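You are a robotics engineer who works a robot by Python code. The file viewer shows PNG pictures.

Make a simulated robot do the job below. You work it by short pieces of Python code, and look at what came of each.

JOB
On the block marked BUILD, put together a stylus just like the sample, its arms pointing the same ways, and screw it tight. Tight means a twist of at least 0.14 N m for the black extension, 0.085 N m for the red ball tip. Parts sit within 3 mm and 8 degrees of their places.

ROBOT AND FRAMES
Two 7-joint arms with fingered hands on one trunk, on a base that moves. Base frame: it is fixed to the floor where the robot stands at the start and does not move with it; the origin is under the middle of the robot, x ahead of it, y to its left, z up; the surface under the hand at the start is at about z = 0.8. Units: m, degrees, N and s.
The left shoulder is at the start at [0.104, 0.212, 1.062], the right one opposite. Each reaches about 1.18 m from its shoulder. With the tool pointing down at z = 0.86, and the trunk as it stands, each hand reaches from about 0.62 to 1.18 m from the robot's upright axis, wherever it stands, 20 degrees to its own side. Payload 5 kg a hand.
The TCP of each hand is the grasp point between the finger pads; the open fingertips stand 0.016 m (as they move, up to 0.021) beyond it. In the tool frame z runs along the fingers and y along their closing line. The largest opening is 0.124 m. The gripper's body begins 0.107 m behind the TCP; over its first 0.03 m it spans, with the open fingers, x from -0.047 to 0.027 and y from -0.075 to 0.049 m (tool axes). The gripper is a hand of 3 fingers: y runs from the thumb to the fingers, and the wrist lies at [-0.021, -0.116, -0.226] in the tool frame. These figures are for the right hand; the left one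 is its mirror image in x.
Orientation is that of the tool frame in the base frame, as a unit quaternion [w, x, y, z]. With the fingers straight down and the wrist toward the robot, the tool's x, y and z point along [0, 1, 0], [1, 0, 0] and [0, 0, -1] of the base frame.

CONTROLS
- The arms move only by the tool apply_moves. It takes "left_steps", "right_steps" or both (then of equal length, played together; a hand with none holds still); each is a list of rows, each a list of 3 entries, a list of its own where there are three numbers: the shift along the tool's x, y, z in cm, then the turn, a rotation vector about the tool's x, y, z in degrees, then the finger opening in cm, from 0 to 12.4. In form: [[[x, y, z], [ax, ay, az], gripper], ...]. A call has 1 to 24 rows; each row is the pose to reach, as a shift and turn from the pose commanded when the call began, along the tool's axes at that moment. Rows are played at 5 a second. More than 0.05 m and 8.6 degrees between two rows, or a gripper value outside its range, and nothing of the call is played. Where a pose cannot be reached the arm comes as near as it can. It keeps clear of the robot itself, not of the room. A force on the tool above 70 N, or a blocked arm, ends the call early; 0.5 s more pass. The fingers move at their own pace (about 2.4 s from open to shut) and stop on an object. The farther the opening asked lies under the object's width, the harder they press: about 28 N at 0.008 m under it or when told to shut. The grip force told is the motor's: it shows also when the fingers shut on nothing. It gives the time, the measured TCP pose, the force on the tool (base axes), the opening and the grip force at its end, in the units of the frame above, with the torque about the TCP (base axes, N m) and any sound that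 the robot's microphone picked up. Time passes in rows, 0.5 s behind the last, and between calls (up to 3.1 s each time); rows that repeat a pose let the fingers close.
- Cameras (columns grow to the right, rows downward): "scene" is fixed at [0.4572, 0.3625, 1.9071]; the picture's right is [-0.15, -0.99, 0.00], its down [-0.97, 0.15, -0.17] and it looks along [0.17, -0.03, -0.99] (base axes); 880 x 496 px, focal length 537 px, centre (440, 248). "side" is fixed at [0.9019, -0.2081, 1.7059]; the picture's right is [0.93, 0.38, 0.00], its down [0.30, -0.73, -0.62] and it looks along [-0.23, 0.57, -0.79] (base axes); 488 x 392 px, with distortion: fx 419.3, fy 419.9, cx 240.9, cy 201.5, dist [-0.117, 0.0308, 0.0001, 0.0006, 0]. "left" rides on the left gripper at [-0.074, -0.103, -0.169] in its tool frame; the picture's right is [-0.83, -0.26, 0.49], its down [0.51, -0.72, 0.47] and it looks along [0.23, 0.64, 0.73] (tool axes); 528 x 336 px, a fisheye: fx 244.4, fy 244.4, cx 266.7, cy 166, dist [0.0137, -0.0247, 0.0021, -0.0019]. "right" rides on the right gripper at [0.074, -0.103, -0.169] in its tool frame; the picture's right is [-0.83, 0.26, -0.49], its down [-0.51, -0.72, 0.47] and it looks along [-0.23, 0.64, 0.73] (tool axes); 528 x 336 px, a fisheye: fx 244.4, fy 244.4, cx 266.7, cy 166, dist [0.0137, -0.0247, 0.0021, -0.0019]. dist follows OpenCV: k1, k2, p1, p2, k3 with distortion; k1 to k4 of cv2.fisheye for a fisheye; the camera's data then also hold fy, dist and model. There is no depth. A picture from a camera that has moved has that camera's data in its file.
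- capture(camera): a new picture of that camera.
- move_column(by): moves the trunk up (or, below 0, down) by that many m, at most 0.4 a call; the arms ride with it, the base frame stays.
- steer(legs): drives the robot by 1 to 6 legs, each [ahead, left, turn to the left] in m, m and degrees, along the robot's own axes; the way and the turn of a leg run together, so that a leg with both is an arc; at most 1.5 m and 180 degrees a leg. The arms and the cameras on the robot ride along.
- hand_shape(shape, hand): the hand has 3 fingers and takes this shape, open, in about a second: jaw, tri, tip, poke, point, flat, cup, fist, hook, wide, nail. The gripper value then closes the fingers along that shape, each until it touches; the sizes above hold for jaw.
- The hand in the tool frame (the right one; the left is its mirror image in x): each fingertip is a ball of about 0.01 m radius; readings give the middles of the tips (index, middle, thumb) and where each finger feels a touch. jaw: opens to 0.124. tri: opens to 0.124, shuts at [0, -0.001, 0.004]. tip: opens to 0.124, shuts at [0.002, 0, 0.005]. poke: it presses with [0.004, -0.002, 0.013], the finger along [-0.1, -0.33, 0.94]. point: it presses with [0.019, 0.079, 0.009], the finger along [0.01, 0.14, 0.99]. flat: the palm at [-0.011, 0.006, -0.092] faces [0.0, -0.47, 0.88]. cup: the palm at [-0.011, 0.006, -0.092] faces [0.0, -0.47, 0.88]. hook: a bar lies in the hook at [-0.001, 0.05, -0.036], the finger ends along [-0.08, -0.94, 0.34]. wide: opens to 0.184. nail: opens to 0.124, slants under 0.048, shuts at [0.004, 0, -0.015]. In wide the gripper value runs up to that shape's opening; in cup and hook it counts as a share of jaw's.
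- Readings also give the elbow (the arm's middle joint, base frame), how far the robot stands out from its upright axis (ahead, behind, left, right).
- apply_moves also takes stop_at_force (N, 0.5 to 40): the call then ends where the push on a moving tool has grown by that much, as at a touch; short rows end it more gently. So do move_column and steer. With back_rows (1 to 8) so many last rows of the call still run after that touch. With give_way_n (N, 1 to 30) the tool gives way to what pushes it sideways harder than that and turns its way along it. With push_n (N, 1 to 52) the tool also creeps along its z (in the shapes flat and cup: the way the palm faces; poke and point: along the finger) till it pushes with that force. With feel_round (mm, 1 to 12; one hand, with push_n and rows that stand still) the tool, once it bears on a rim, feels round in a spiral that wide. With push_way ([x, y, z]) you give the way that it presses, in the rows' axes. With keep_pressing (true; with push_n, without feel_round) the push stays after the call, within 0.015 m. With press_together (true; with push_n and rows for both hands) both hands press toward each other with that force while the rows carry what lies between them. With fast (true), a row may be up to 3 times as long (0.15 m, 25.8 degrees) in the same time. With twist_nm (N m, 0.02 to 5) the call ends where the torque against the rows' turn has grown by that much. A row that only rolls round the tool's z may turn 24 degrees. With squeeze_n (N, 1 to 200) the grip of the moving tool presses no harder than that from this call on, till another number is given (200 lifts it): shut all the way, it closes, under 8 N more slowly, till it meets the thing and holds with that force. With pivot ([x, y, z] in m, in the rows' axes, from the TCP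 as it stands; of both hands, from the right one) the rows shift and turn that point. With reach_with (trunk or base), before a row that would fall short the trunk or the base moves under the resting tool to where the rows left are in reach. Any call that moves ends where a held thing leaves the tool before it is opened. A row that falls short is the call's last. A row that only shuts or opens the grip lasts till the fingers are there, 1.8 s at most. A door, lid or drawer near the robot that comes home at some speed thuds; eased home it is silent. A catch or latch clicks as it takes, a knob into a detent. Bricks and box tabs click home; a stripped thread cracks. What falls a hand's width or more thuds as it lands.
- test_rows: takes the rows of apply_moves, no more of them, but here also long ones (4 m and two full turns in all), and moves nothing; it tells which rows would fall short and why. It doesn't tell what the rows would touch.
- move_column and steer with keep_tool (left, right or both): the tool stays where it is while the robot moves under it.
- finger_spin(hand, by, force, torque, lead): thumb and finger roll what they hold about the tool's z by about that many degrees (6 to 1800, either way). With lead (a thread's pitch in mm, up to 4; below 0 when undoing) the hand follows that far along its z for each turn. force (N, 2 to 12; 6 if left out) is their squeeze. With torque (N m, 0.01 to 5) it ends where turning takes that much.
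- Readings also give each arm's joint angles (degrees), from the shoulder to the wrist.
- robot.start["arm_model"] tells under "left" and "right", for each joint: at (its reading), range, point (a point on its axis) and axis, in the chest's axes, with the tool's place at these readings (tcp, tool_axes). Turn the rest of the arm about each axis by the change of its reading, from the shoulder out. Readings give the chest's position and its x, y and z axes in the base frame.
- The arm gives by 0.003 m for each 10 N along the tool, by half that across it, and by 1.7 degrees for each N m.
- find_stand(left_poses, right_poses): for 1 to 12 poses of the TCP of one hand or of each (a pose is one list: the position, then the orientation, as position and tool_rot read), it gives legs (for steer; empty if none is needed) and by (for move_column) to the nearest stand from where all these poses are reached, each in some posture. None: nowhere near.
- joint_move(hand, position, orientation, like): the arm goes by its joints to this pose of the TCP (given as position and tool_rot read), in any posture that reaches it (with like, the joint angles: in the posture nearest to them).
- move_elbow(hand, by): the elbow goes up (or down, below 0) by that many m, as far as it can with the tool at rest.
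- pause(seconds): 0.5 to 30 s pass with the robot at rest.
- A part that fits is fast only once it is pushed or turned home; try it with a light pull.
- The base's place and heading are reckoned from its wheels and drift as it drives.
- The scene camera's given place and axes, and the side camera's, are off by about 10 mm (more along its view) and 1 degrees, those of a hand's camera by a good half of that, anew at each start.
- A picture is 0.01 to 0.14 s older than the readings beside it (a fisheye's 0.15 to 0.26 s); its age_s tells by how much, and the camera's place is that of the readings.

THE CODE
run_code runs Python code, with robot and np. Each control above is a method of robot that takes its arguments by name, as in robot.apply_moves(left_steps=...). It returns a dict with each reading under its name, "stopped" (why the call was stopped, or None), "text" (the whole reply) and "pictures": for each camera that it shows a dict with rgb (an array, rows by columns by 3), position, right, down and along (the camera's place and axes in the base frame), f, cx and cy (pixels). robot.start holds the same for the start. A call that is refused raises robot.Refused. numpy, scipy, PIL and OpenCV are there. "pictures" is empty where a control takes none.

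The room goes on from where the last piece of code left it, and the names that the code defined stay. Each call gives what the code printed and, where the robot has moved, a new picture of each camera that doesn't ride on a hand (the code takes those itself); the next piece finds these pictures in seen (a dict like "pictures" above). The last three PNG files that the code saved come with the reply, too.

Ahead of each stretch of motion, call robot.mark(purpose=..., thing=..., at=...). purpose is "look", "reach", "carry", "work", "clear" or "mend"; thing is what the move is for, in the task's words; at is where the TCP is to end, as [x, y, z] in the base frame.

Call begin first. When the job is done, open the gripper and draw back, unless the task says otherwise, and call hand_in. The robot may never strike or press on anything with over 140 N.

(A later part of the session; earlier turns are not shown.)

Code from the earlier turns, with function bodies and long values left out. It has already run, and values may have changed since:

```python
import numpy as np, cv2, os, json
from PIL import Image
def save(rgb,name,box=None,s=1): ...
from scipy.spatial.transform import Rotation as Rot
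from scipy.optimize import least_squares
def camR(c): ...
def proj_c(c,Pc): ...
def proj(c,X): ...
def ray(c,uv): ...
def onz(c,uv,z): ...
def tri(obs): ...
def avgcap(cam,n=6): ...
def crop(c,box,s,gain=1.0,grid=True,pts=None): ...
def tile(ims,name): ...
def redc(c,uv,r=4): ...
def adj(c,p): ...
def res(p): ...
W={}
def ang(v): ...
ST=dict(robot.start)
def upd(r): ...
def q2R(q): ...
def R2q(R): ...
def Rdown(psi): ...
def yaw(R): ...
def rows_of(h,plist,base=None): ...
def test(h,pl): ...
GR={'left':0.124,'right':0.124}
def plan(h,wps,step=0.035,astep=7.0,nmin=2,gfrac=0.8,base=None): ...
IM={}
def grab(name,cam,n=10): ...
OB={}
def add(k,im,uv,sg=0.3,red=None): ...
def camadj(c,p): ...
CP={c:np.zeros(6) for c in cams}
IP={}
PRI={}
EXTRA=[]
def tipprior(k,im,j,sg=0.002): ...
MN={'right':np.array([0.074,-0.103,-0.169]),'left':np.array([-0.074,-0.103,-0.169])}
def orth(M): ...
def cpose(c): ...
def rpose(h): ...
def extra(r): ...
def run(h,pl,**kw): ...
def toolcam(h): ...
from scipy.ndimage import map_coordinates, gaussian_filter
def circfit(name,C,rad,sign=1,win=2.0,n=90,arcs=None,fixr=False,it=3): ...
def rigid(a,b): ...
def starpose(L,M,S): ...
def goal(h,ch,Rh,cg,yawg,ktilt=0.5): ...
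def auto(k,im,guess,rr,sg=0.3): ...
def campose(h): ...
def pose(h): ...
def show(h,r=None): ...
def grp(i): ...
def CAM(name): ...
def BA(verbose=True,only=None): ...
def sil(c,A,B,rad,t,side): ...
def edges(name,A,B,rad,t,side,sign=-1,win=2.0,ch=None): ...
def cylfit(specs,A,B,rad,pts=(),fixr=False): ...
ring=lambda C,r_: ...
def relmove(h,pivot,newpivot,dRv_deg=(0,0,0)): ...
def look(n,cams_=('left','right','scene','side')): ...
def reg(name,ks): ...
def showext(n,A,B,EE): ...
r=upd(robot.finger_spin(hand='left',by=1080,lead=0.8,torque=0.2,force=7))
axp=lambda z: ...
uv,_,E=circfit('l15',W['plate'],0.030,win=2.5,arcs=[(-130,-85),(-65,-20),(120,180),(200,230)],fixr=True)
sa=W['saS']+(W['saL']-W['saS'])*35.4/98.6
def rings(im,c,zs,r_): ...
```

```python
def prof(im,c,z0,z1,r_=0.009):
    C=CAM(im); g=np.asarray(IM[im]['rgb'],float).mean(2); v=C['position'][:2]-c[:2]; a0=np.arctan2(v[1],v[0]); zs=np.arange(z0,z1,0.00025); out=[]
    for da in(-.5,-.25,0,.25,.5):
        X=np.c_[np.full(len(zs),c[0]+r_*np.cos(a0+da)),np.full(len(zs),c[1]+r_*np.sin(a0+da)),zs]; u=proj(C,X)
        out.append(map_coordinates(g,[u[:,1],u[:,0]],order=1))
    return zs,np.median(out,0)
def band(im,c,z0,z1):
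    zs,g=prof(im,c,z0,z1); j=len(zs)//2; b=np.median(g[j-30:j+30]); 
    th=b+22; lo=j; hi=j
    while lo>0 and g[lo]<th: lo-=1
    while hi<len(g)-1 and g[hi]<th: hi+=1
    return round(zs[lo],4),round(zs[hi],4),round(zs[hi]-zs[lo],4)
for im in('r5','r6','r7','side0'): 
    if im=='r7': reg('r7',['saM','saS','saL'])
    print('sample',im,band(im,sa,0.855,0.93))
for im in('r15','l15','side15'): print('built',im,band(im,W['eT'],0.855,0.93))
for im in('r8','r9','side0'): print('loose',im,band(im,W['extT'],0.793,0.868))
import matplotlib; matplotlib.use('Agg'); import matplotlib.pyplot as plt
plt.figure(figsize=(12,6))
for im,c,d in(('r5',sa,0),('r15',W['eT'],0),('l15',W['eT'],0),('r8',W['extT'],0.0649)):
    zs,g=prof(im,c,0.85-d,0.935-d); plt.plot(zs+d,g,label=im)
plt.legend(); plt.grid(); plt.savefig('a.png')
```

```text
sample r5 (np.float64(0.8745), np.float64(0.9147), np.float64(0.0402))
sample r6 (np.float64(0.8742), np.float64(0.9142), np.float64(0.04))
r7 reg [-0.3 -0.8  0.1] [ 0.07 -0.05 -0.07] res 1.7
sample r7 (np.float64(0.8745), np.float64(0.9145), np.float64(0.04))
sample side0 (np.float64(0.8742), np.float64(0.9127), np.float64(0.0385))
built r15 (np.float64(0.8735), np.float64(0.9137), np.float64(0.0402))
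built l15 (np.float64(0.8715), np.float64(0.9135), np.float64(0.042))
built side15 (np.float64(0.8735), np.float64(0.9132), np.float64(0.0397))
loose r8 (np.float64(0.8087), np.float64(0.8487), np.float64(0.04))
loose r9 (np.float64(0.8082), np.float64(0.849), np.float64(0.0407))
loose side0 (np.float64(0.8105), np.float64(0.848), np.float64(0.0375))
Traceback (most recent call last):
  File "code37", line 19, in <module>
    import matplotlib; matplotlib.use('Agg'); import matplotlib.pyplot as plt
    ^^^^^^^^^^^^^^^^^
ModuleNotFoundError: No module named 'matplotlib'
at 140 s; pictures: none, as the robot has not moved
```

```python
AM=robot.start['arm_model']
def fk(h,q,chest=None):
    m=AM[h]; cp,ca=chest if chest is not None else (np.array(ST['chest position']),np.array(ST['chest axes']).T)
    R=np.eye(3); t=np.zeros(3); pts=[]; axs=[]
    for j in range(7):
        p=R@np.array(m['point'][j])+t; a=R@np.array(m['axis'][j]); a/=np.linalg.norm(a); pts.append(p); axs.append(a)
        dR=Rot.from_rotvec(a*np.radians(q[j]-m['at'][j])).as_matrix(); R=dR@R; t=dR@(t-p)+p
    tcp=R@np.array(m['tcp'])+t; TR=R@np.array(m['tool_axes']).T
    return cp+np.array(pts)@ca.T,cp+ca@tcp,orth(ca@TR),np.array(axs)@ca.T
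pts,tcp,TR,axs=fk('left',ST['left_joint angles']); print(pts,tcp,ST['left_position'],ST['left_elbow'],TR,ST['chest position'])
ctl=tri([(CAM('scene0'),(348.5,51.5)),(CAM('side0'),(394,175.5)),(CAM('left0'),(299.5,3))]); print('card top left',ctl)
print('table corners',[onz(CAM('scene0'),uv,0.80).round(3) for uv in((189,127),(283,387),(350,62))])
print('sample top',W['saT'],'tray',[onz(CAM('scene0'),uv,0.815).round(3) for uv in((268,130),(318,112),(335,163),(290,183))])
def ik(h,p,R,ez,q0,chest=None):
    lo,hi=np.array(AM[h]['range']).T
    def res(q):
        P,t,T,_=fk(h,q,chest); return np.r_[(t-p)*100,Rot.from_matrix(T@R.T).as_rotvec()*30,(P[3,2]-ez)*10]
    o=least_squares(res,np.clip(q0,lo+1,hi-1),bounds=(lo,hi)); return o.x,np.abs(o.fun[:6]).max()
def clear(h,q,obs,chest=None):
    P,t,T,_=fk(h,q,chest); wr=P[5]; el=P[3]; u=(P[4]-wr)/np.linalg.norm(P[4]-wr)
    sph=[(wr,0.058)]+[(wr+u*s,0.05) for s in(0.04,0.08)]+[(wr+u*s,r_) for s,r_ in((0.12,0.068),(0.16,0.075),(0.2,0.075),(0.24,0.068),(0.3,0.05),(0.36,0.05))]+[(el,0.07)]+[(t+T@MN[h],0.03),(t+T@np.array([0.01,-0.05,-0.15]),0.05),(t+T@np.array([0.005,0.0,-0.1]),0.05),(t+T@np.array([0.0,0.03,-0.04]),0.035)]
    out={}
    for k,(a,b,r0) in obs.items():
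        d=[]
        for c,r_ in sph:
            s=np.clip((c-a)@(b-a)/((b-a)@(b-a)),0,1); d.append(np.linalg.norm(c-a-s*(b-a))-r_-r0)
        out[k]=round(min(d),3)
    return out
OBS={'sample':(np.r_[sa[:2],0.85],W['saT'],0.005),'sdisc':(np.r_[sa[:2],0.85],np.r_[sa[:2],0.925],0.018),'build':(axp(0.85),axp(0.938),0.01),'card':(np.array([0.83,0.39,0.8]),ctl[0],0.005)}
q0=np.array(ST['left_joint angles'])
for psi in(0,20,40,60,80,100):
    for ez in(0.95,1.05,1.15,1.22):
        q,e=ik('left',np.array([0.9076,0.7073,0.815]),Rdown(psi),ez,np.array([100,50,20,60,80,-60,60.]))
        print(psi,ez,'err %.2f'%e,q.round(0),fk('left',q)[0][3].round(2),{k:float(v) for k,v in clear('left',q,OBS).items()})
```

```text
[[0.104  0.1281 1.0625]
 [0.104  0.2118 1.0625]
 [0.1048 0.3493 1.0211]
 [0.14   0.6735 0.9373]
 [0.2675 0.6422 1.0006]
 [0.4994 0.5102 1.1383]
 [0.5333 0.5103 1.0949]] [0.6192 0.4891 0.9149] [0.62, 0.4891, 0.9162] [0.1381, 0.6725, 0.9371] [[-0.0044  0.9998  0.0176]
 [ 1.      0.0044 -0.0009]
 [-0.001   0.0176 -0.9998]] [0.0881, 0.0001, 1.0746]
card top left (array([0.9649, 0.4458, 1.062 ]), [[-0.3, 0.7], [0.4, 0.1], [0.2, -0.3]])
table corners [array([0.991, 0.831, 0.8  ]), array([0.413, 0.678, 0.8  ]), array([1.098, 0.467, 0.8  ])]
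sample top [0.7179 0.661  0.9845] tray [array([0.954, 0.658, 0.815]), array([0.981, 0.547, 0.815]), array([0.861, 0.523, 0.815]), array([0.83 , 0.622, 0.815])]
0 0.95 err 0.00 [100.  54. -33.  51.  65. -69. -16.] [0.38 0.59 0.95] {'sample': -0.014, 'sdisc': 0.014, 'build': 0.111, 'card': 0.201}
0 1.05 err 0.00 [124.  61. -88.  51.  97. -53. -13.] [0.36 0.61 1.05] {'sample': 0.014, 'sdisc': 0.048, 'build': 0.146, 'card': 0.201}
0 1.15 err 0.00 [ 150.   55. -144.   51.  137.  -38.  -23.] [0.39 0.59 1.15] {'sample': 0.032, 'sdisc': 0.061, 'build': 0.164, 'card': 0.201}
0 1.22 err 0.03 [ 151.   54. -147.   51.  141.  -37.  -25.] [0.39 0.59 1.16] {'sample': 0.034, 'sdisc': 0.061, 'build': 0.165, 'card': 0.201}
20 0.95 err 0.00 [ 99.  56. -38.  59.  54. -68.  13.] [0.37 0.6  0.95] {'sample': -0.022, 'sdisc': 0.01, 'build': 0.096, 'card': 0.16}
20 1.05 err 0.00 [124.  63. -88.  59.  77. -54.  20.] [0.35 0.62 1.05] {'sample': 0.004, 'sdisc': 0.042, 'build': 0.13, 'card': 0.16}
20 1.15 err 0.00 [ 151.   57. -138.   59.  104.  -38.   20.] [0.37 0.6  1.15] {'sample': 0.024, 'sdisc': 0.064, 'build': 0.148, 'card': 0.16}
20 1.22 err 0.02 [ 154.   55. -147.   59.  111.  -35.   18.] [0.38 0.59 1.17] {'sample': 0.026, 'sdisc': 0.064, 'build': 0.15, 'card': 0.159}
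40 0.95 err 0.00 [ 99.  55. -41.  62.  42. -74.  37.] [0.38 0.59 0.95] {'sample': -0.029, 'sdisc': 0.007, 'build': 0.073, 'card': 0.127}
40 1.05 err 0.00 [124.  61. -88.  62.  63. -62.  47.] [0.36 0.62 1.05] {'sample': -0.005, 'sdisc': 0.037, 'build': 0.108, 'card': 0.127}
40 1.15 err 0.00 [ 150.   56. -136.   62.   84.  -47.   53.] [0.38 0.59 1.15] {'sample': 0.022, 'sdisc': 0.067, 'build': 0.129, 'card': 0.127}
40 1.22 err 0.02 [ 155.   53. -147.   62.   92.  -42.   53.] [0.39 0.58 1.18] {'sample': 0.03, 'sdisc': 0.07, 'build': 0.134, 'card': 0.127}
60 0.95 err 0.00 [102.  52. -43.  60.  31. -83.  56.] [0.4  0.57 0.95] {'sample': -0.019, 'sdisc': 0.007, 'build': 0.05, 'card': 0.115}
60 1.05 err 0.00 [125.  58. -88.  60.  55. -73.  68.] [0.39 0.6  1.05] {'sample': -0.002, 'sdisc': 0.038, 'build': 0.088, 'card': 0.115}
60 1.15 err 0.00 [ 148.   53. -134.   60.   78.  -58.   74.] [0.4  0.58 1.15] {'sample': 0.028, 'sdisc': 0.07, 'build': 0.117, 'card': 0.115}
60 1.22 err 0.02 [ 153.   49. -147.   60.   87.  -53.   75.] [0.41 0.56 1.18] {'sample': 0.038, 'sdisc': 0.081, 'build': 0.123, 'card': 0.115}
80 0.95 err 0.00 [104.  46. -41.  53.  21. -93.  71.] [0.44 0.54 0.95] {'sample': -0.004, 'sdisc': 0.014, 'build': 0.025, 'card': 0.115}
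80 1.05 err 0.00 [125.  52. -88.  53.  52. -84.  83.] [0.42 0.57 1.05] {'sample': 0.006, 'sdisc': 0.041, 'build': 0.076, 'card': 0.115}
80 1.15 err 0.00 [ 146.   47. -136.   53.   82.  -69.   90.] [0.44 0.54 1.15] {'sample': 0.045, 'sdisc': 0.083, 'build': 0.111, 'card': 0.115}
80 1.22 err 0.02 [ 150.   44. -147.   53.   90.  -65.   90.] [0.45 0.53 1.17] {'sample': 0.055, 'sdisc': 0.092, 'build': 0.118, 'card': 0.115}
100 0.95 err 0.00 [ 106.   35.  -26.   41.    1. -101.   79.] [0.49 0.48 0.95] {'sample': 0.031, 'sdisc': 0.035, 'build': -0.014, 'card': 0.093}
100 1.05 err 0.00 [125.  45. -89.  41.  52. -93.  96.] [0.47 0.52 1.05] {'sample': 0.025, 'sdisc': 0.054, 'build': 0.067, 'card': 0.093}
100 1.15 err 0.00 [ 144.   37. -147.   41.   97.  -76.  100.] [0.49 0.49 1.15] {'sample': 0.068, 'sdisc': 0.102, 'build': 0.115, 'card': 0.093}
100 1.22 err 0.07 [ 144.   38. -147.   41.   97.  -76.  100.] [0.49 0.49 1.15] {'sample': 0.068, 'sdisc': 0.102, 'build': 0.115, 'card': 0.093}
at 140 s; pictures: none, as the robot has not moved
```

```python
hd=tri([(CAM('scene0'),(88,192)),(CAM('side0'),(358,70))]); hd2=tri([(CAM('scene0'),(12,155)),(CAM('side0'),(372,18))]); print('handle',hd,hd2)
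cp0=np.array(ST['chest position']); ca0=np.array(ST['chest axes']).T
for dx,dy in((0,0.25),(0.05,0.25),(0.0,0.33),(0.05,0.33)):
    for psi in(-30,-45,-60):
        out=[]
        for ez in(0.85,0.95,1.05,1.12):
            ch_=(cp0+[dx,dy,0],ca0)
            q,e=ik('left',np.array([0.9076,0.7073,0.815]),Rdown(psi),ez,np.array([80,60,0,80,80,-70,0.]),ch_)
            cl=clear('left',q,OBS,ch_); out.append((round(float(e),2),float(min(cl.values()))))
        print(dx,dy,psi,out,q.round(0),fk('left',q,ch_)[0][3].round(2))
```

```text
handle (array([0.8033, 0.9425, 0.9708]), [[2.4, 2.6], [1.7, -0.9]]) (array([0.8106, 0.9469, 1.1415]), [[3.7, 3.7], [2.1, -1.4]])
0 0.25 -30 [(0.0, 0.037), (0.0, 0.037), (0.0, 0.037), (0.0, 0.037)] [ 142.   57. -117.   73.  117.  -44.  -25.] [0.39 0.85 1.12]
0 0.25 -45 [(0.0, 0.029), (0.0, 0.058), (0.0, 0.058), (0.0, 0.058)] [ 141.   54. -118.   65.  132.  -51.  -49.] [0.41 0.83 1.12]
0 0.25 -60 [(0.01, -0.008), (0.0, 0.079), (0.0, 0.088), (0.0, 0.088)] [ 140.   50. -120.   57.  144.  -61.  -70.] [0.43 0.81 1.12]
0.05 0.25 -30 [(0.0, 0.037), (0.0, 0.037), (0.0, 0.037), (0.0, 0.037)] [ 145.   63. -118.   83.  111.  -43.  -19.] [0.39 0.87 1.12]
0.05 0.25 -45 [(0.0, 0.057), (0.0, 0.058), (0.0, 0.058), (0.0, 0.058)] [ 144.   61. -118.   76.  126.  -49.  -44.] [0.41 0.86 1.12]
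0.05 0.25 -60 [(0.0, 0.045), (0.0, 0.088), (0.0, 0.088), (0.0, 0.088)] [ 142.   57. -118.   69.  137.  -58.  -64.] [0.43 0.85 1.12]
0.0 0.33 -30 [(0.0, 0.037), (0.0, 0.037), (0.0, 0.037), (0.0, 0.037)] [ 141.   55. -114.   79.  108.  -42.  -12.] [0.4  0.91 1.12]
0.0 0.33 -45 [(0.0, 0.058), (0.0, 0.058), (0.0, 0.058), (0.0, 0.058)] [ 140.   53. -115.   73.  124.  -47.  -38.] [0.42 0.9  1.12]
0.0 0.33 -60 [(0.0, 0.05), (0.0, 0.088), (0.0, 0.088), (0.0, 0.088)] [ 140.   49. -116.   65.  137.  -56.  -60.] [0.44 0.88 1.12]
0.05 0.33 -30 [(0.0, 0.037), (0.0, 0.037), (0.0, 0.037), (0.0, 0.037)] [ 143.   60. -115.   89.  102.  -42.   -6.] [0.41 0.94 1.12]
0.05 0.33 -45 [(0.0, 0.058), (0.0, 0.058), (0.0, 0.058), (0.0, 0.058)] [ 142.   59. -115.   83.  119.  -46.  -32.] [0.42 0.93 1.12]
0.05 0.33 -60 [(0.0, 0.083), (0.0, 0.088), (0.0, 0.088), (0.0, 0.088)] [ 141.   56. -115.   77.  131.  -53.  -55.] [0.44 0.92 1.12]
at 140 s; pictures: none, as the robot has not moved
```

```python
tile([crop(IM['scene15'],(0,60,260,380),3.2,1.8),crop(IM['side15'],(320,0,440,190),5,1.8)],'a.png')
tile([crop(IM['left0'],(0,20,310,336),3,2.2),crop(IM['r5'],(140,0,360,110),3,1.3)],'b.png')
```

```text
at 140 s; pictures: a.png, b.png
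```

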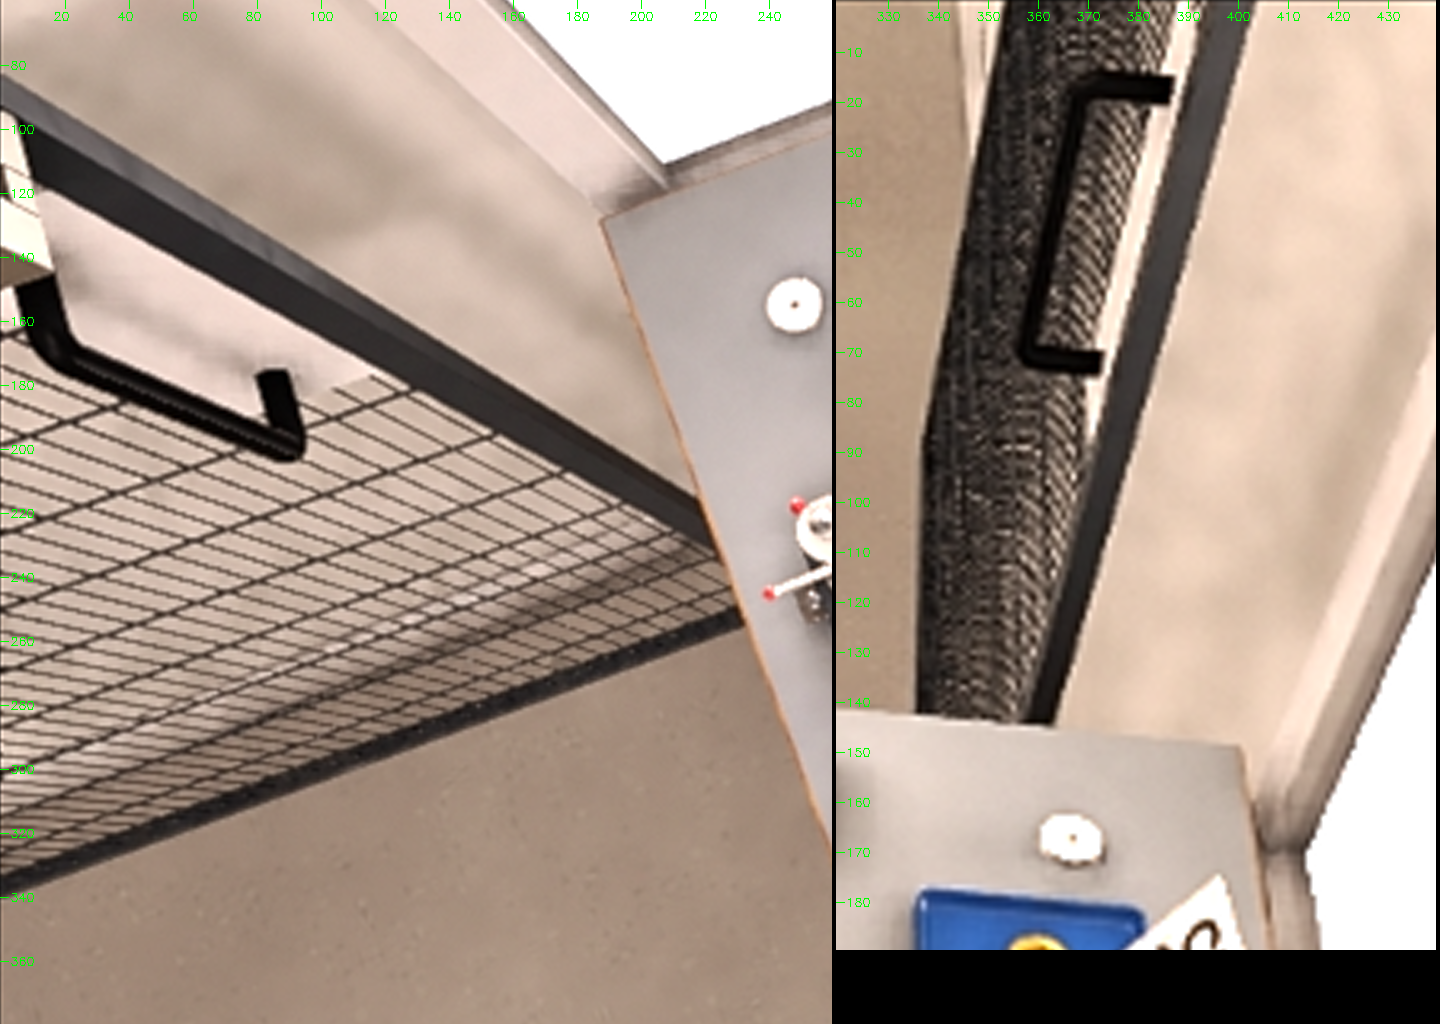

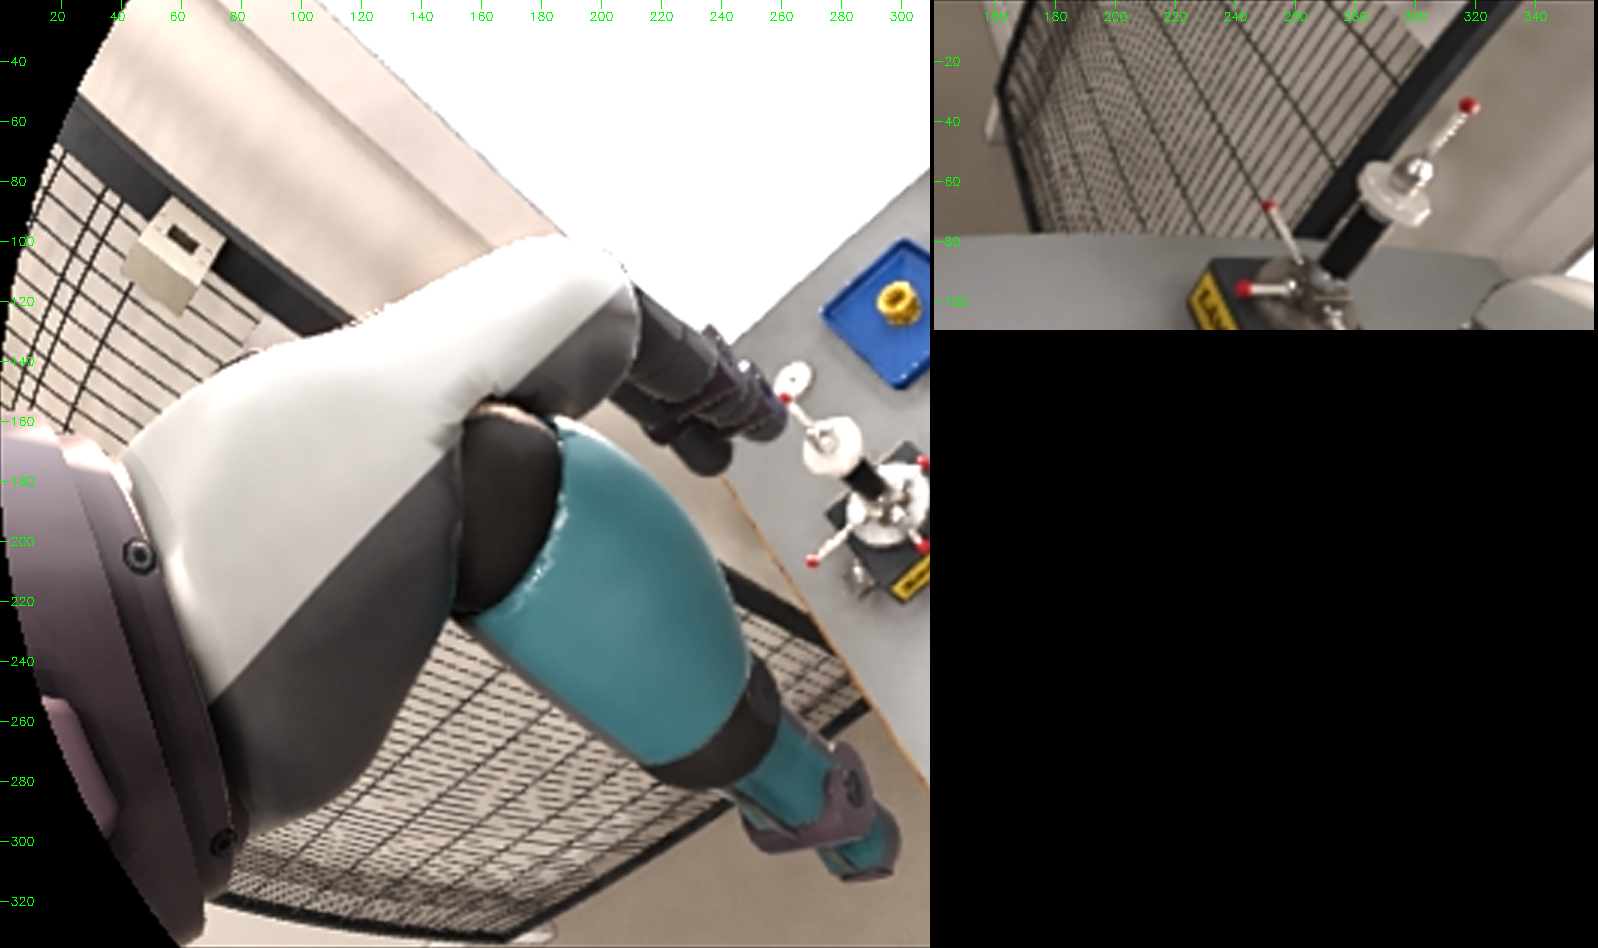

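```python
hA=tri([(CAM('scene0'),(90,200)),(CAM('side0'),(358.5,70.5))]); hB=tri([(CAM('scene0'),(17,170)),(CAM('side0'),(368,18))]); hC=tri([(CAM('scene0'),(84,176)),(CAM('side0'),(372,72))]); print(hA,hB,hC)
def vline(obs):
    A=[];b=[]
    for im,uv in obs:
        c=CAM(im); d=ray(c,uv)[:2]; d/=np.linalg.norm(d); n=np.array([-d[1],d[0]]); A.append(n); b.append(n@c['position'][:2])
    x=np.linalg.lstsq(np.array(A),np.array(b),rcond=None)[0]; return x,(np.array(A)@x-b).round(3)
post=vline([('scene0',(100,156)),('side0',(380,70)),('left0',(90,115)),('r5',(290,42))]); print('post',post)
OBS['handle']=(hA[0],hB[0],0.012); OBS['post']=(np.r_[post[0],0.2],np.r_[post[0],1.8],0.028); OBS['hplate']=(hC[0],hC[0]+[0,0,0.35],0.03)
best=[]
for dx,dy in((0.05,0.15),(0.05,0.2),(0.05,0.25),(0.1,0.15),(0.1,0.2),(0.1,0.25)):
    for psi in(-30,-40,-50,-60):
        out=[]
        for ez in(0.88,0.97,1.08):
            ch_=(cp0+[dx,dy,0],ca0)
            q,e=ik('left',np.array([0.9076,0.7073,0.815]),Rdown(psi),ez,np.array([80,60,0,80,80,-70,0.]),ch_)
            cl=clear('left',q,OBS,ch_); k=min(cl,key=cl.get); out.append((k,float(cl[k])) if e<0.05 else None)
        print(dx,dy,psi,out,'post',cl['post'],'handle',cl['handle'])
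```

```text
(array([0.799 , 0.9521, 0.958 ]), [[-0.4, -0.5], [-0.3, 0.2]]) (array([0.7953, 0.9505, 1.133 ]), [[0.6, 0.6], [0.3, -0.2]]) (array([0.8418, 0.957 , 0.9624]), [[0.6, 0.7], [0.4, -0.2]])
post (array([0.8634, 0.9086]), array([-0.   ,  0.001,  0.002, -0.002]))
0.05 0.15 -30 [('sample', 0.037), ('sample', 0.037), ('sample', 0.037)] post 0.047 handle 0.099
0.05 0.15 -40 [('post', 0.029), ('post', 0.029), ('post', 0.029)] post 0.029 handle 0.087
0.05 0.15 -50 [('post', 0.014), ('post', 0.014), ('post', 0.014)] post 0.014 handle 0.078
0.05 0.15 -60 [('sdisc', 0.002), ('post', 0.004), ('post', 0.004)] post 0.004 handle 0.069
0.05 0.2 -30 [('sample', 0.037), ('sample', 0.037), ('sample', 0.037)] post 0.047 handle 0.093
0.05 0.2 -40 [('post', 0.029), ('post', 0.029), ('post', 0.029)] post 0.029 handle 0.079
0.05 0.2 -50 [('post', 0.014), ('post', 0.014), ('post', 0.014)] post 0.014 handle 0.065
0.05 0.2 -60 [('post', 0.004), ('post', 0.004), ('post', 0.004)] post 0.004 handle 0.055
0.05 0.25 -30 [('sample', 0.037), ('sample', 0.037), ('sample', 0.037)] post 0.047 handle 0.081
0.05 0.25 -40 [('post', 0.029), ('post', 0.029), ('post', 0.029)] post 0.029 handle 0.067
0.05 0.25 -50 [('post', 0.014), ('post', 0.014), ('post', 0.014)] post 0.014 handle 0.053
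0.05 0.25 -60 [('post', 0.004), ('post', 0.004), ('post', 0.004)] post 0.004 handle 0.043
0.1 0.15 -30 [('sample', 0.037), ('sample', 0.037), ('sample', 0.037)] post 0.047 handle 0.099
0.1 0.15 -40 [('post', 0.029), ('post', 0.029), ('post', 0.029)] post 0.029 handle 0.085
0.1 0.15 -50 [('post', 0.014), ('post', 0.014), ('post', 0.014)] post 0.014 handle 0.071
0.1 0.15 -60 [('post', 0.004), ('post', 0.004), ('post', 0.004)] post 0.004 handle 0.061
0.1 0.2 -30 [('sample', 0.037), ('sample', 0.037), ('sample', 0.037)] post 0.047 handle 0.088
0.1 0.2 -40 [('post', 0.029), ('post', 0.029), ('post', 0.029)] post 0.029 handle 0.072
0.1 0.2 -50 [('post', 0.014), ('post', 0.014), ('post', 0.014)] post 0.014 handle 0.059
0.1 0.2 -60 [('post', 0.004), ('post', 0.004), ('post', 0.004)] post 0.004 handle 0.048
0.1 0.25 -30 [('sample', 0.037), ('sample', 0.037), ('sample', 0.037)] post 0.047 handle 0.076
0.1 0.25 -40 [('post', 0.029), ('post', 0.029), ('post', 0.029)] post 0.029 handle 0.06
0.1 0.25 -50 [('post', 0.014), ('post', 0.014), ('post', 0.014)] post 0.014 handle 0.046
0.1 0.25 -60 [('post', 0.004), ('post', 0.004), ('post', 0.004)] post 0.004 handle 0.035
at 140 s; pictures: none, as the robot has not moved
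```

```python
for dx,dy in((0.05,0.15),(0.05,0.22),(0.05,0.3),(0.1,0.22),(0.1,0.3)):
    for psi in(-30,-15,0,10):
        out=[]
        for ez in(0.86,0.95,1.05):
            ch_=(cp0+[dx,dy,0],ca0)
            q,e=ik('left',np.array([0.9076,0.7073,0.815]),Rdown(psi),ez,np.array([80,60,0,80,80,-70,0.]),ch_)
            cl=clear('left',q,OBS,ch_); k=min(cl,key=cl.get); out.append((k,float(cl[k])) if e<0.05 else None)
        print(dx,dy,psi,out,'post',cl['post'],'handle',cl['handle'],fk('left',q,ch_)[0][3].round(2))
```

```text
0.05 0.15 -30 [('sdisc', 0.025), ('sample', 0.037), ('sample', 0.037)] post 0.047 handle 0.099 [0.38 0.79 1.05]
0.05 0.15 -15 [('sample', 0.025), ('sample', 0.036), ('sample', 0.036)] post 0.077 handle 0.123 [0.36 0.79 1.05]
0.05 0.15 0 [('sample', 0.009), ('sample', 0.03), ('sample', 0.047)] post 0.108 handle 0.149 [0.35 0.8  1.05]
0.05 0.15 10 [('sample', -0.003), ('sample', 0.018), ('sample', 0.033)] post 0.122 handle 0.163 [0.36 0.8  1.05]
0.05 0.22 -30 [('sample', 0.037), ('sample', 0.037), ('sample', 0.037)] post 0.047 handle 0.089 [0.38 0.85 1.05]
0.05 0.22 -15 [('sample', 0.036), ('sample', 0.036), ('sample', 0.036)] post 0.077 handle 0.111 [0.37 0.86 1.05]
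0.05 0.22 0 [('sample', 0.025), ('sample', 0.044), ('sample', 0.052)] post 0.108 handle 0.133 [0.37 0.86 1.05]
0.05 0.22 10 [('sample', 0.011), ('sample', 0.03), ('sample', 0.038)] post 0.122 handle 0.146 [0.37 0.86 1.05]
0.05 0.3 -30 [('sample', 0.037), ('sample', 0.037), ('sample', 0.037)] post 0.047 handle 0.07 [0.4  0.92 1.05]
0.05 0.3 -15 [('sample', 0.036), ('sample', 0.036), ('sample', 0.036)] post 0.077 handle 0.092 [0.39 0.93 1.05]
0.05 0.3 0 [('sample', 0.041), ('sample', 0.051), ('sample', 0.052)] post 0.108 handle 0.112 [0.4  0.93 1.05]
0.05 0.3 10 [('sample', 0.026), ('sample', 0.036), ('sample', 0.04)] post 0.122 handle 0.122 [0.4  0.92 1.05]
0.1 0.22 -30 [('sample', 0.037), ('sample', 0.037), ('sample', 0.037)] post 0.047 handle 0.083 [0.38 0.88 1.05]
0.1 0.22 -15 [('sample', 0.036), ('sample', 0.036), ('sample', 0.036)] post 0.077 handle 0.106 [0.38 0.88 1.05]
0.1 0.22 0 [('sample', 0.032), ('sample', 0.048), ('sample', 0.052)] post 0.108 handle 0.127 [0.38 0.88 1.05]
0.1 0.22 10 [('sample', 0.017), ('sample', 0.033), ('sample', 0.039)] post 0.122 handle 0.139 [0.38 0.88 1.05]
0.1 0.3 -30 [('sample', 0.037), ('sample', 0.037), ('sample', 0.037)] post 0.047 handle 0.064 [0.41 0.95 1.05]
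0.1 0.3 -15 [('sample', 0.036), ('sample', 0.036), ('sample', 0.036)] post 0.077 handle 0.086 [0.4  0.95 1.05]
0.1 0.3 0 [('sample', 0.047), ('sample', 0.052), ('sample', 0.052)] post 0.108 handle 0.104 [0.41 0.95 1.05]
0.1 0.3 10 [('sample', 0.031), ('sample', 0.038), ('sample', 0.04)] post 0.117 handle 0.113 [0.41 0.94 1.05]
at 140 s; pictures: none, as the robot has not moved
```

```python
p,R=pose('left'); GR['left']=0.036
robot.mark(purpose='clear',thing='black extension',at=[0.64,0.49,1.055])
pl=plan('left',[(p+[0,0,0.04],Rdown(0),0.04),([0.64,0.49,1.055],Rdown(-5),0.046)],step=0.032); print(len(pl))
r=run('left',pl)
robot.mark(purpose='reach',thing='white disc',at=[0.908,0.707,0.81])
r=upd(robot.steer(legs=[[0.05,0.28,0]],keep_tool='right')); show('left'); show('right'); extra(r); print(ST['robot x, y, heading'],ST['chest position'],ST['chest axes'])
look(16)
Image.fromarray(crop(IM['l16'],(0,0,528,336),2,1.6)).save('a.png'); Image.fromarray(crop(IM['r16'],(0,0,528,336),2,1.3)).save('b.png')
```

```text
7
left t 142.3 p [0.6399 0.491  1.0552] read-cam [-1.3 -1.9  0.9] yaw -5.01 tilt [-0.15  0.16] F [-0.9, -1.2, -0.1] M [-0.01, 0.02, -0.02] w 0.0449 gf 0.0 stopped None
  tips [[-0.0014, 0.0324, 0.0054], [0.0121, -0.0043, -0.0574], [-0.0002, -0.0336, 0.0034]] joints [42.7, 101.0, 14.6, 113.2, 94.9, -69.2, 22.0] elbow [0.1293, 0.6804, 1.1658]
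left t 148.4 p [0.6871 0.7724 1.0569] read-cam [-2.5 -2.  -1. ] yaw -5.00 tilt [-0.04  0.1 ] F [-0.1, 0.1, 0.7] M [-0.02, -0.01, -0.01] w 0.0449 gf 0.0 stopped None
  tips [[-0.0014, 0.0324, 0.0054], [0.0121, -0.0043, -0.0574], [-0.0002, -0.0336, 0.0034]] joints [42.7, 101.1, 14.6, 113.1, 95.0, -69.1, 22.0] elbow [0.1782, 0.9585, 1.1651]
right t 148.4 p [0.738  0.2951 0.8987] read-cam [ 0.7  1.7 -0.4] yaw 60.20 tilt [-0.1  -0.03] F [-0.8, -0.7, 0.1] M [-0.01, -0.01, 0.01] w 0.0408 gf 0.1 stopped None
  tips [[0.0011, 0.0305, 0.0054], [-0.0132, -0.0042, -0.0559], [0.0, -0.0305, 0.0045]] joints [129.9, 42.1, -85.4, 114.1, 85.9, -59.0, 14.3] elbow [0.5345, -0.2247, 1.0832]
[0.055, 0.2788, 0.4] [0.1374, 0.2803, 1.0755] [[0.7952, 0.0024, -0.6063], [-0.0031, 1.0, -0.0001], [0.6063, 0.002, 0.7952]]
at 148 s; pictures: scene, side, a.png, b.png
```

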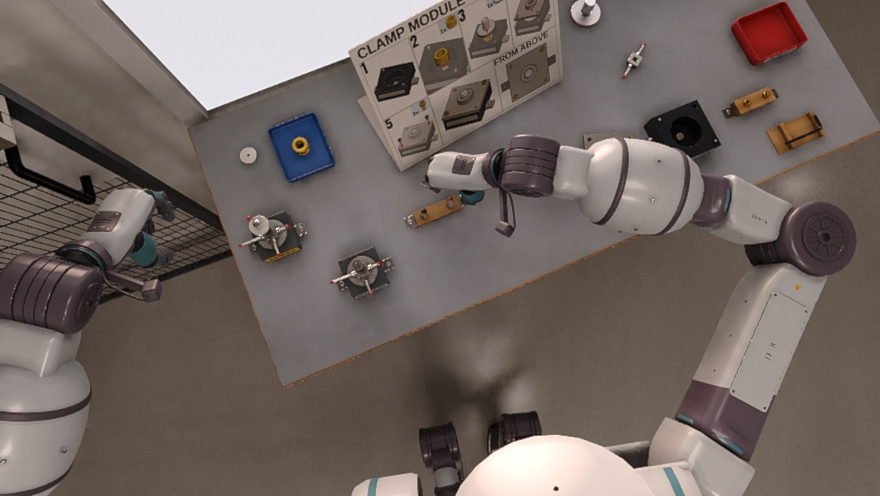

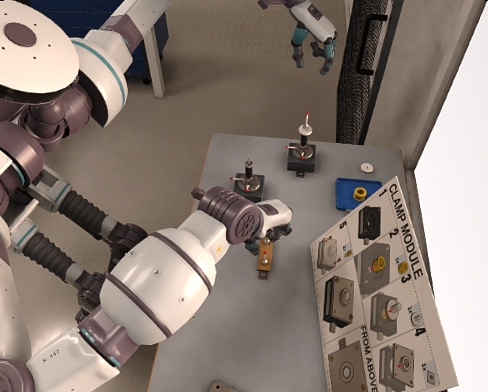

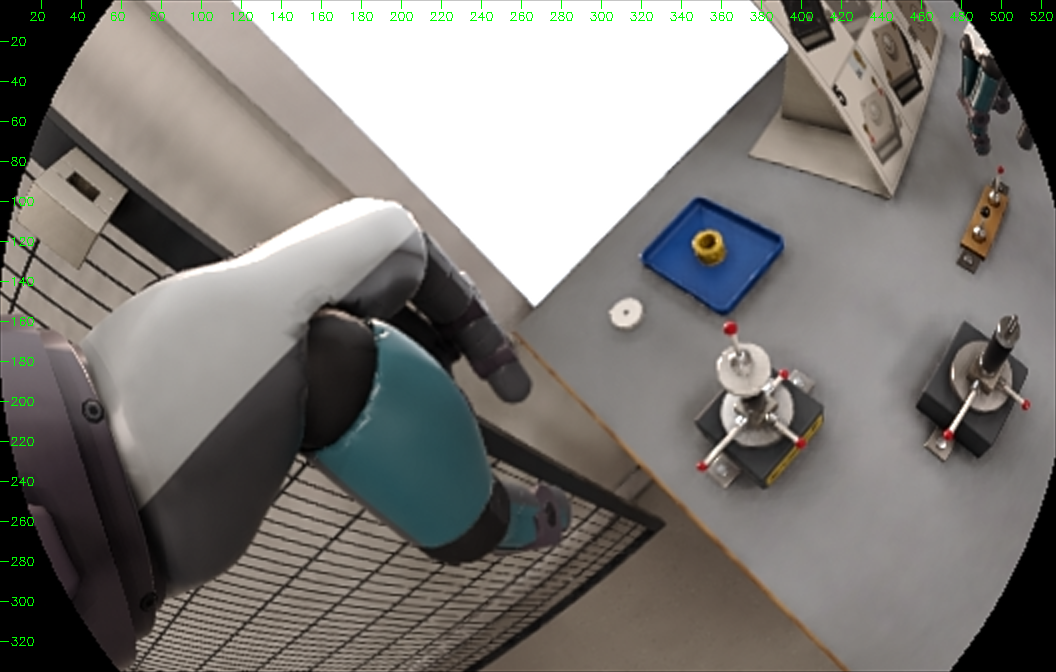

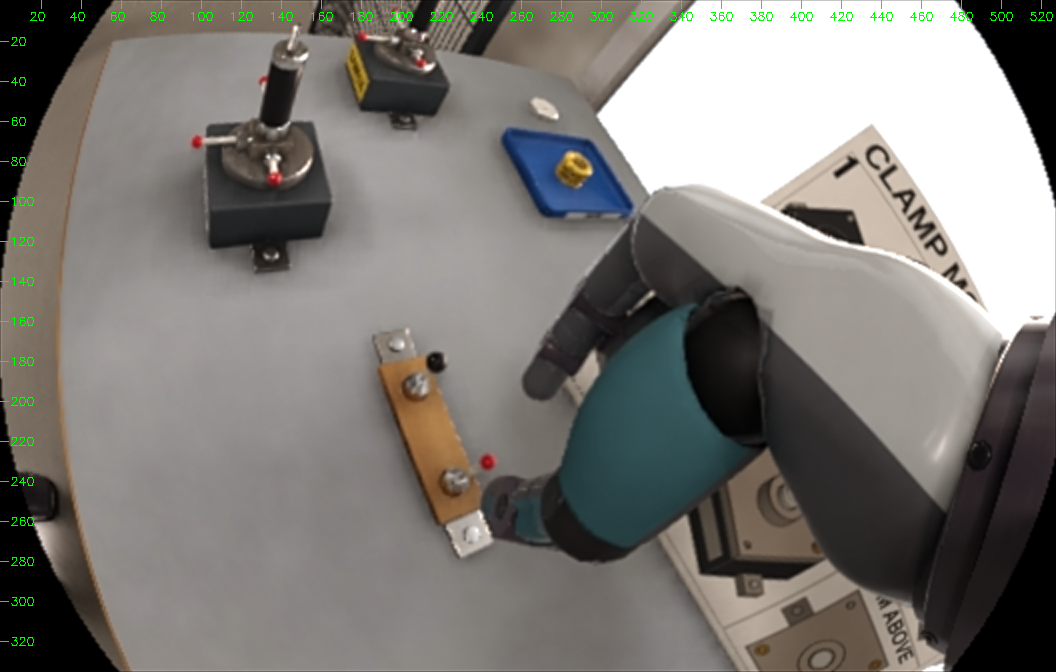

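```python
def reg(name,ks,sp=0.0008,sr=0.15):
    for k in ks:
        c=CAM(name); d=np.linalg.norm(W[k]-c['position']); auto(k,name,W[k],max(3,0.0037*244/d+1.2),0.25)
    g=grp(name); c0=IM[g]; ob=[(k,OB[k][i]) for k in OB for i in OB[k] if grp(i)==g and k in W]
    def res(q):
        cc=camadj(c0,CP[c0['cam']]+q)
        return np.r_[np.concatenate([(proj(cc,W[k])[0]-o[0])/o[1] for k,o in ob]),q[:3]/sp,q[3:]/np.radians(sr)]
    o=least_squares(res,np.zeros(6),loss='soft_l1',x_scale=1e-3); IP[g]=o.x
    print(name,'reg world',(camR(c0)@o.x[:3]*1000).round(1),np.degrees(camR(c0)@o.x[3:]).round(2),'res',np.abs(o.fun[:-6]).max().round(1))
for _ in range(2):
    reg('l16',['saT','saL','saM','saS','bL2','bM2','tipB'],0.004,0.3); reg('r16',['bM2','bS2','saM','saS','tipB'],0.004,0.3)
for im in('l16','scene16','left0','r16','side16'):
    uv,rr,E=circfit(im,W['disc'],0.018,win=2)
tile([crop(IM['l16'],(295,140,330,175),16,1.6,pts=proj(CAM('l16'),ring(W['disc'],0.018))),crop(IM['r16'],(255,38,290,73),16,1.3,pts=proj(CAM('r16'),ring(W['disc'],0.018)))],'a.png')
```

```text
l16 reg world [ 0.8 -0.5 -0.6] [-0.01  0.06  0.27] res 5.4
r16 reg world [1.5 0.5 1. ] [ 0.02 -0.03  0.08] res 1.2
l16 reg world [ 0.8 -0.5 -0.6] [-0.01  0.06  0.27] res 5.4
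r16 reg world [1.5 0.5 1. ] [ 0.02 -0.03  0.08] res 1.2
l16 centre [0.9088 0.7079 0.807 ] r 0.0181 n 90 mad 0.25 uv [312.72 155.76]
scene16 centre [0.9075 0.7073 0.807 ] r 0.0181 n 90 mad 0.19 uv [247.87 154.78]
left0 centre [0.9083 0.7084 0.807 ] r 0.0179 n 90 mad 0.43 uv [263.47 146.3 ]
r16 centre [0.9064 0.7054 0.807 ] r 0.0182 n 90 mad 0.36 uv [272.22  53.62]
side16 centre [0.9069 0.7069 0.807 ] r 0.0181 n 90 mad 0.32 uv [366.58 167.07]
at 148 s; pictures: a.png
```

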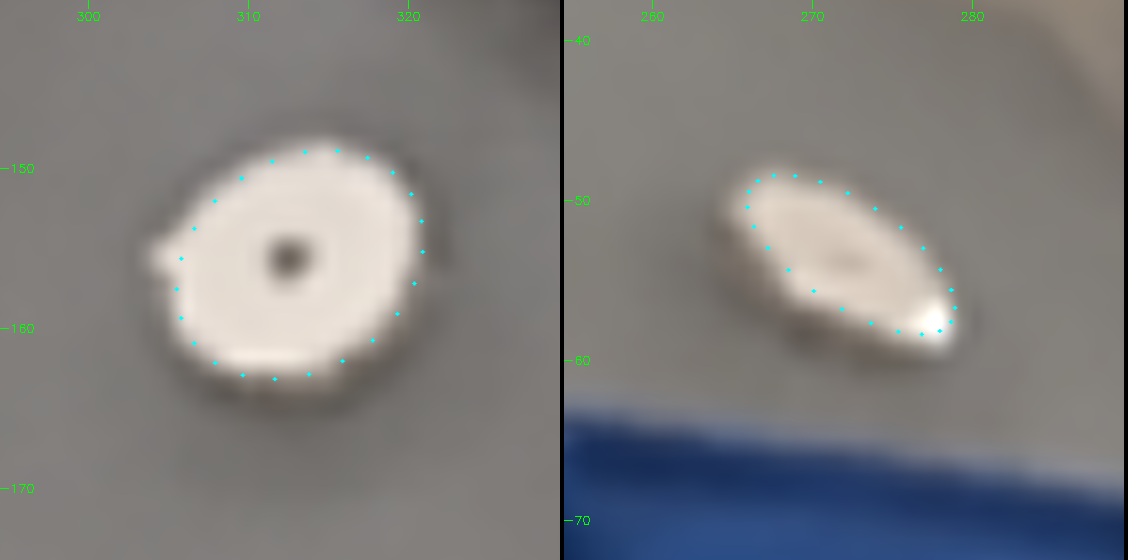

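```python
def ik_near(h,p,R,q0,chest=None):
    q=np.array(q0,float)
    for _ in range(12):
        P,t,T,ax=fk(h,q,chest); e=np.r_[p-t,Rot.from_matrix(R@T.T).as_rotvec()*0.3]
        J=np.vstack([np.cross(ax,t-P).T,ax.T*0.3]); q+=np.degrees(J.T@np.linalg.solve(J@J.T+1e-5*np.eye(6),e))
    return q
def check(h,pl):
    q=np.array(ST[h+'_joint angles']); m={}
    for p,R,g in pl:
        q=ik_near(h,p,R,q)
        for k,v in clear(h,q,OBS).items(): m[k]=min(m.get(k,9),float(v))
    print('clearances',m,'end joints',q.round(0),'elbow',fk(h,q)[0][3].round(2)); return m
Rd=Rdown(-5); hv=np.array([0.9078,0.7073,0.862])
pl=plan('left',[([0.80,0.748,1.035],Rd,0.06),([0.888,0.715,0.95],Rd,0.048),(hv,Rd,0.046)],step=0.032); print(len(pl)); m=check('left',pl)
check('left',pl+[(np.array([0.9078,0.7073,0.80]),Rd,0.04)])
```

```text
14
clearances {'sample': 0.06, 'sdisc': 0.087, 'build': 0.214, 'card': 0.216, 'handle': 0.122, 'post': 0.089, 'hplate': 0.128} end joints [ -8. 130.  26.  93. 100. -30.  29.] elbow [0.4  0.85 1.26]
clearances {'sample': 0.048, 'sdisc': 0.046, 'build': 0.199, 'card': 0.211, 'handle': 0.122, 'post': 0.089, 'hplate': 0.128} end joints [-13. 131.  24.  93.  95. -24.  34.] elbow [0.42 0.84 1.25]
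at 148 s; pictures: none, as the robot has not moved
```

```python
robot.mark(purpose='reach',thing='white disc',at=[0.908,0.707,0.805])
r=upd(robot.hand_shape(shape='nail',hand='left')); show('left'); GR['left']=0.11
pl=plan('left',[([0.80,0.748,1.035],Rd,0.07),([0.888,0.715,0.95],Rd,0.048),(hv,Rd,0.046)],step=0.032)
r=run('left',pl,stop_at_force=None) if False else run('left',pl)
print(clear('left',ST['left_joint angles'],OBS))
look(17); c=IM['l17']; p,R=pose('left'); tp=p+c['tips']@R.T
Image.fromarray(crop(c,(0,0,528,336),2,1.6)).save('b.png')
tile([crop(c,(225,170,330,280),8,1.8,pts=proj(CAM('l17'),np.vstack([tp,ring(W['disc'],0.018)]))),crop(IM['r17'],(245,0,320,75),9,1.3,pts=proj(CAM('r17'),tp))],'a.png')
```

```text
left t 149.3 p [0.6869 0.7722 1.0571] read-cam [-2.6 -2.1 -1. ] yaw -4.99 tilt [-0.03  0.12] F [0.0, -0.3, 0.5] M [0.02, 0.01, -0.01] w 0.1158 gf 0.1 stopped None
  tips [[0.0004, 0.0707, 0.003], [0.0121, -0.0043, -0.0574], [-0.0004, -0.0716, 0.0021]] joints [42.7, 101.1, 14.6, 113.1, 95.0, -69.1, 22.0] elbow [0.1734, 0.9581, 1.1686]
left t 153.4 p [0.908  0.7084 0.859 ] read-cam [-0.6 -2.3 -0.2] yaw -4.93 tilt [-0.04  0.18] F [-0.7, -0.7, -1.0] M [0.0, 0.0, -0.01] w 0.0479 gf 0.0 stopped None
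  tips [[-0.0036, 0.0335, -0.0149], [0.0127, -0.0039, -0.056], [-0.0034, -0.0336, -0.016]] joints [-8.6, 130.0, 26.1, 92.4, 99.6, -29.9, 28.7] elbow [0.4065, 0.8515, 1.2579]
{'sample': np.float64(0.06), 'sdisc': np.float64(0.085), 'build': np.float64(0.214), 'card': np.float64(0.214), 'handle': np.float64(0.122), 'post': np.float64(0.097), 'hplate': np.float64(0.136)}
at 153 s; pictures: scene, side, b.png, a.png
```

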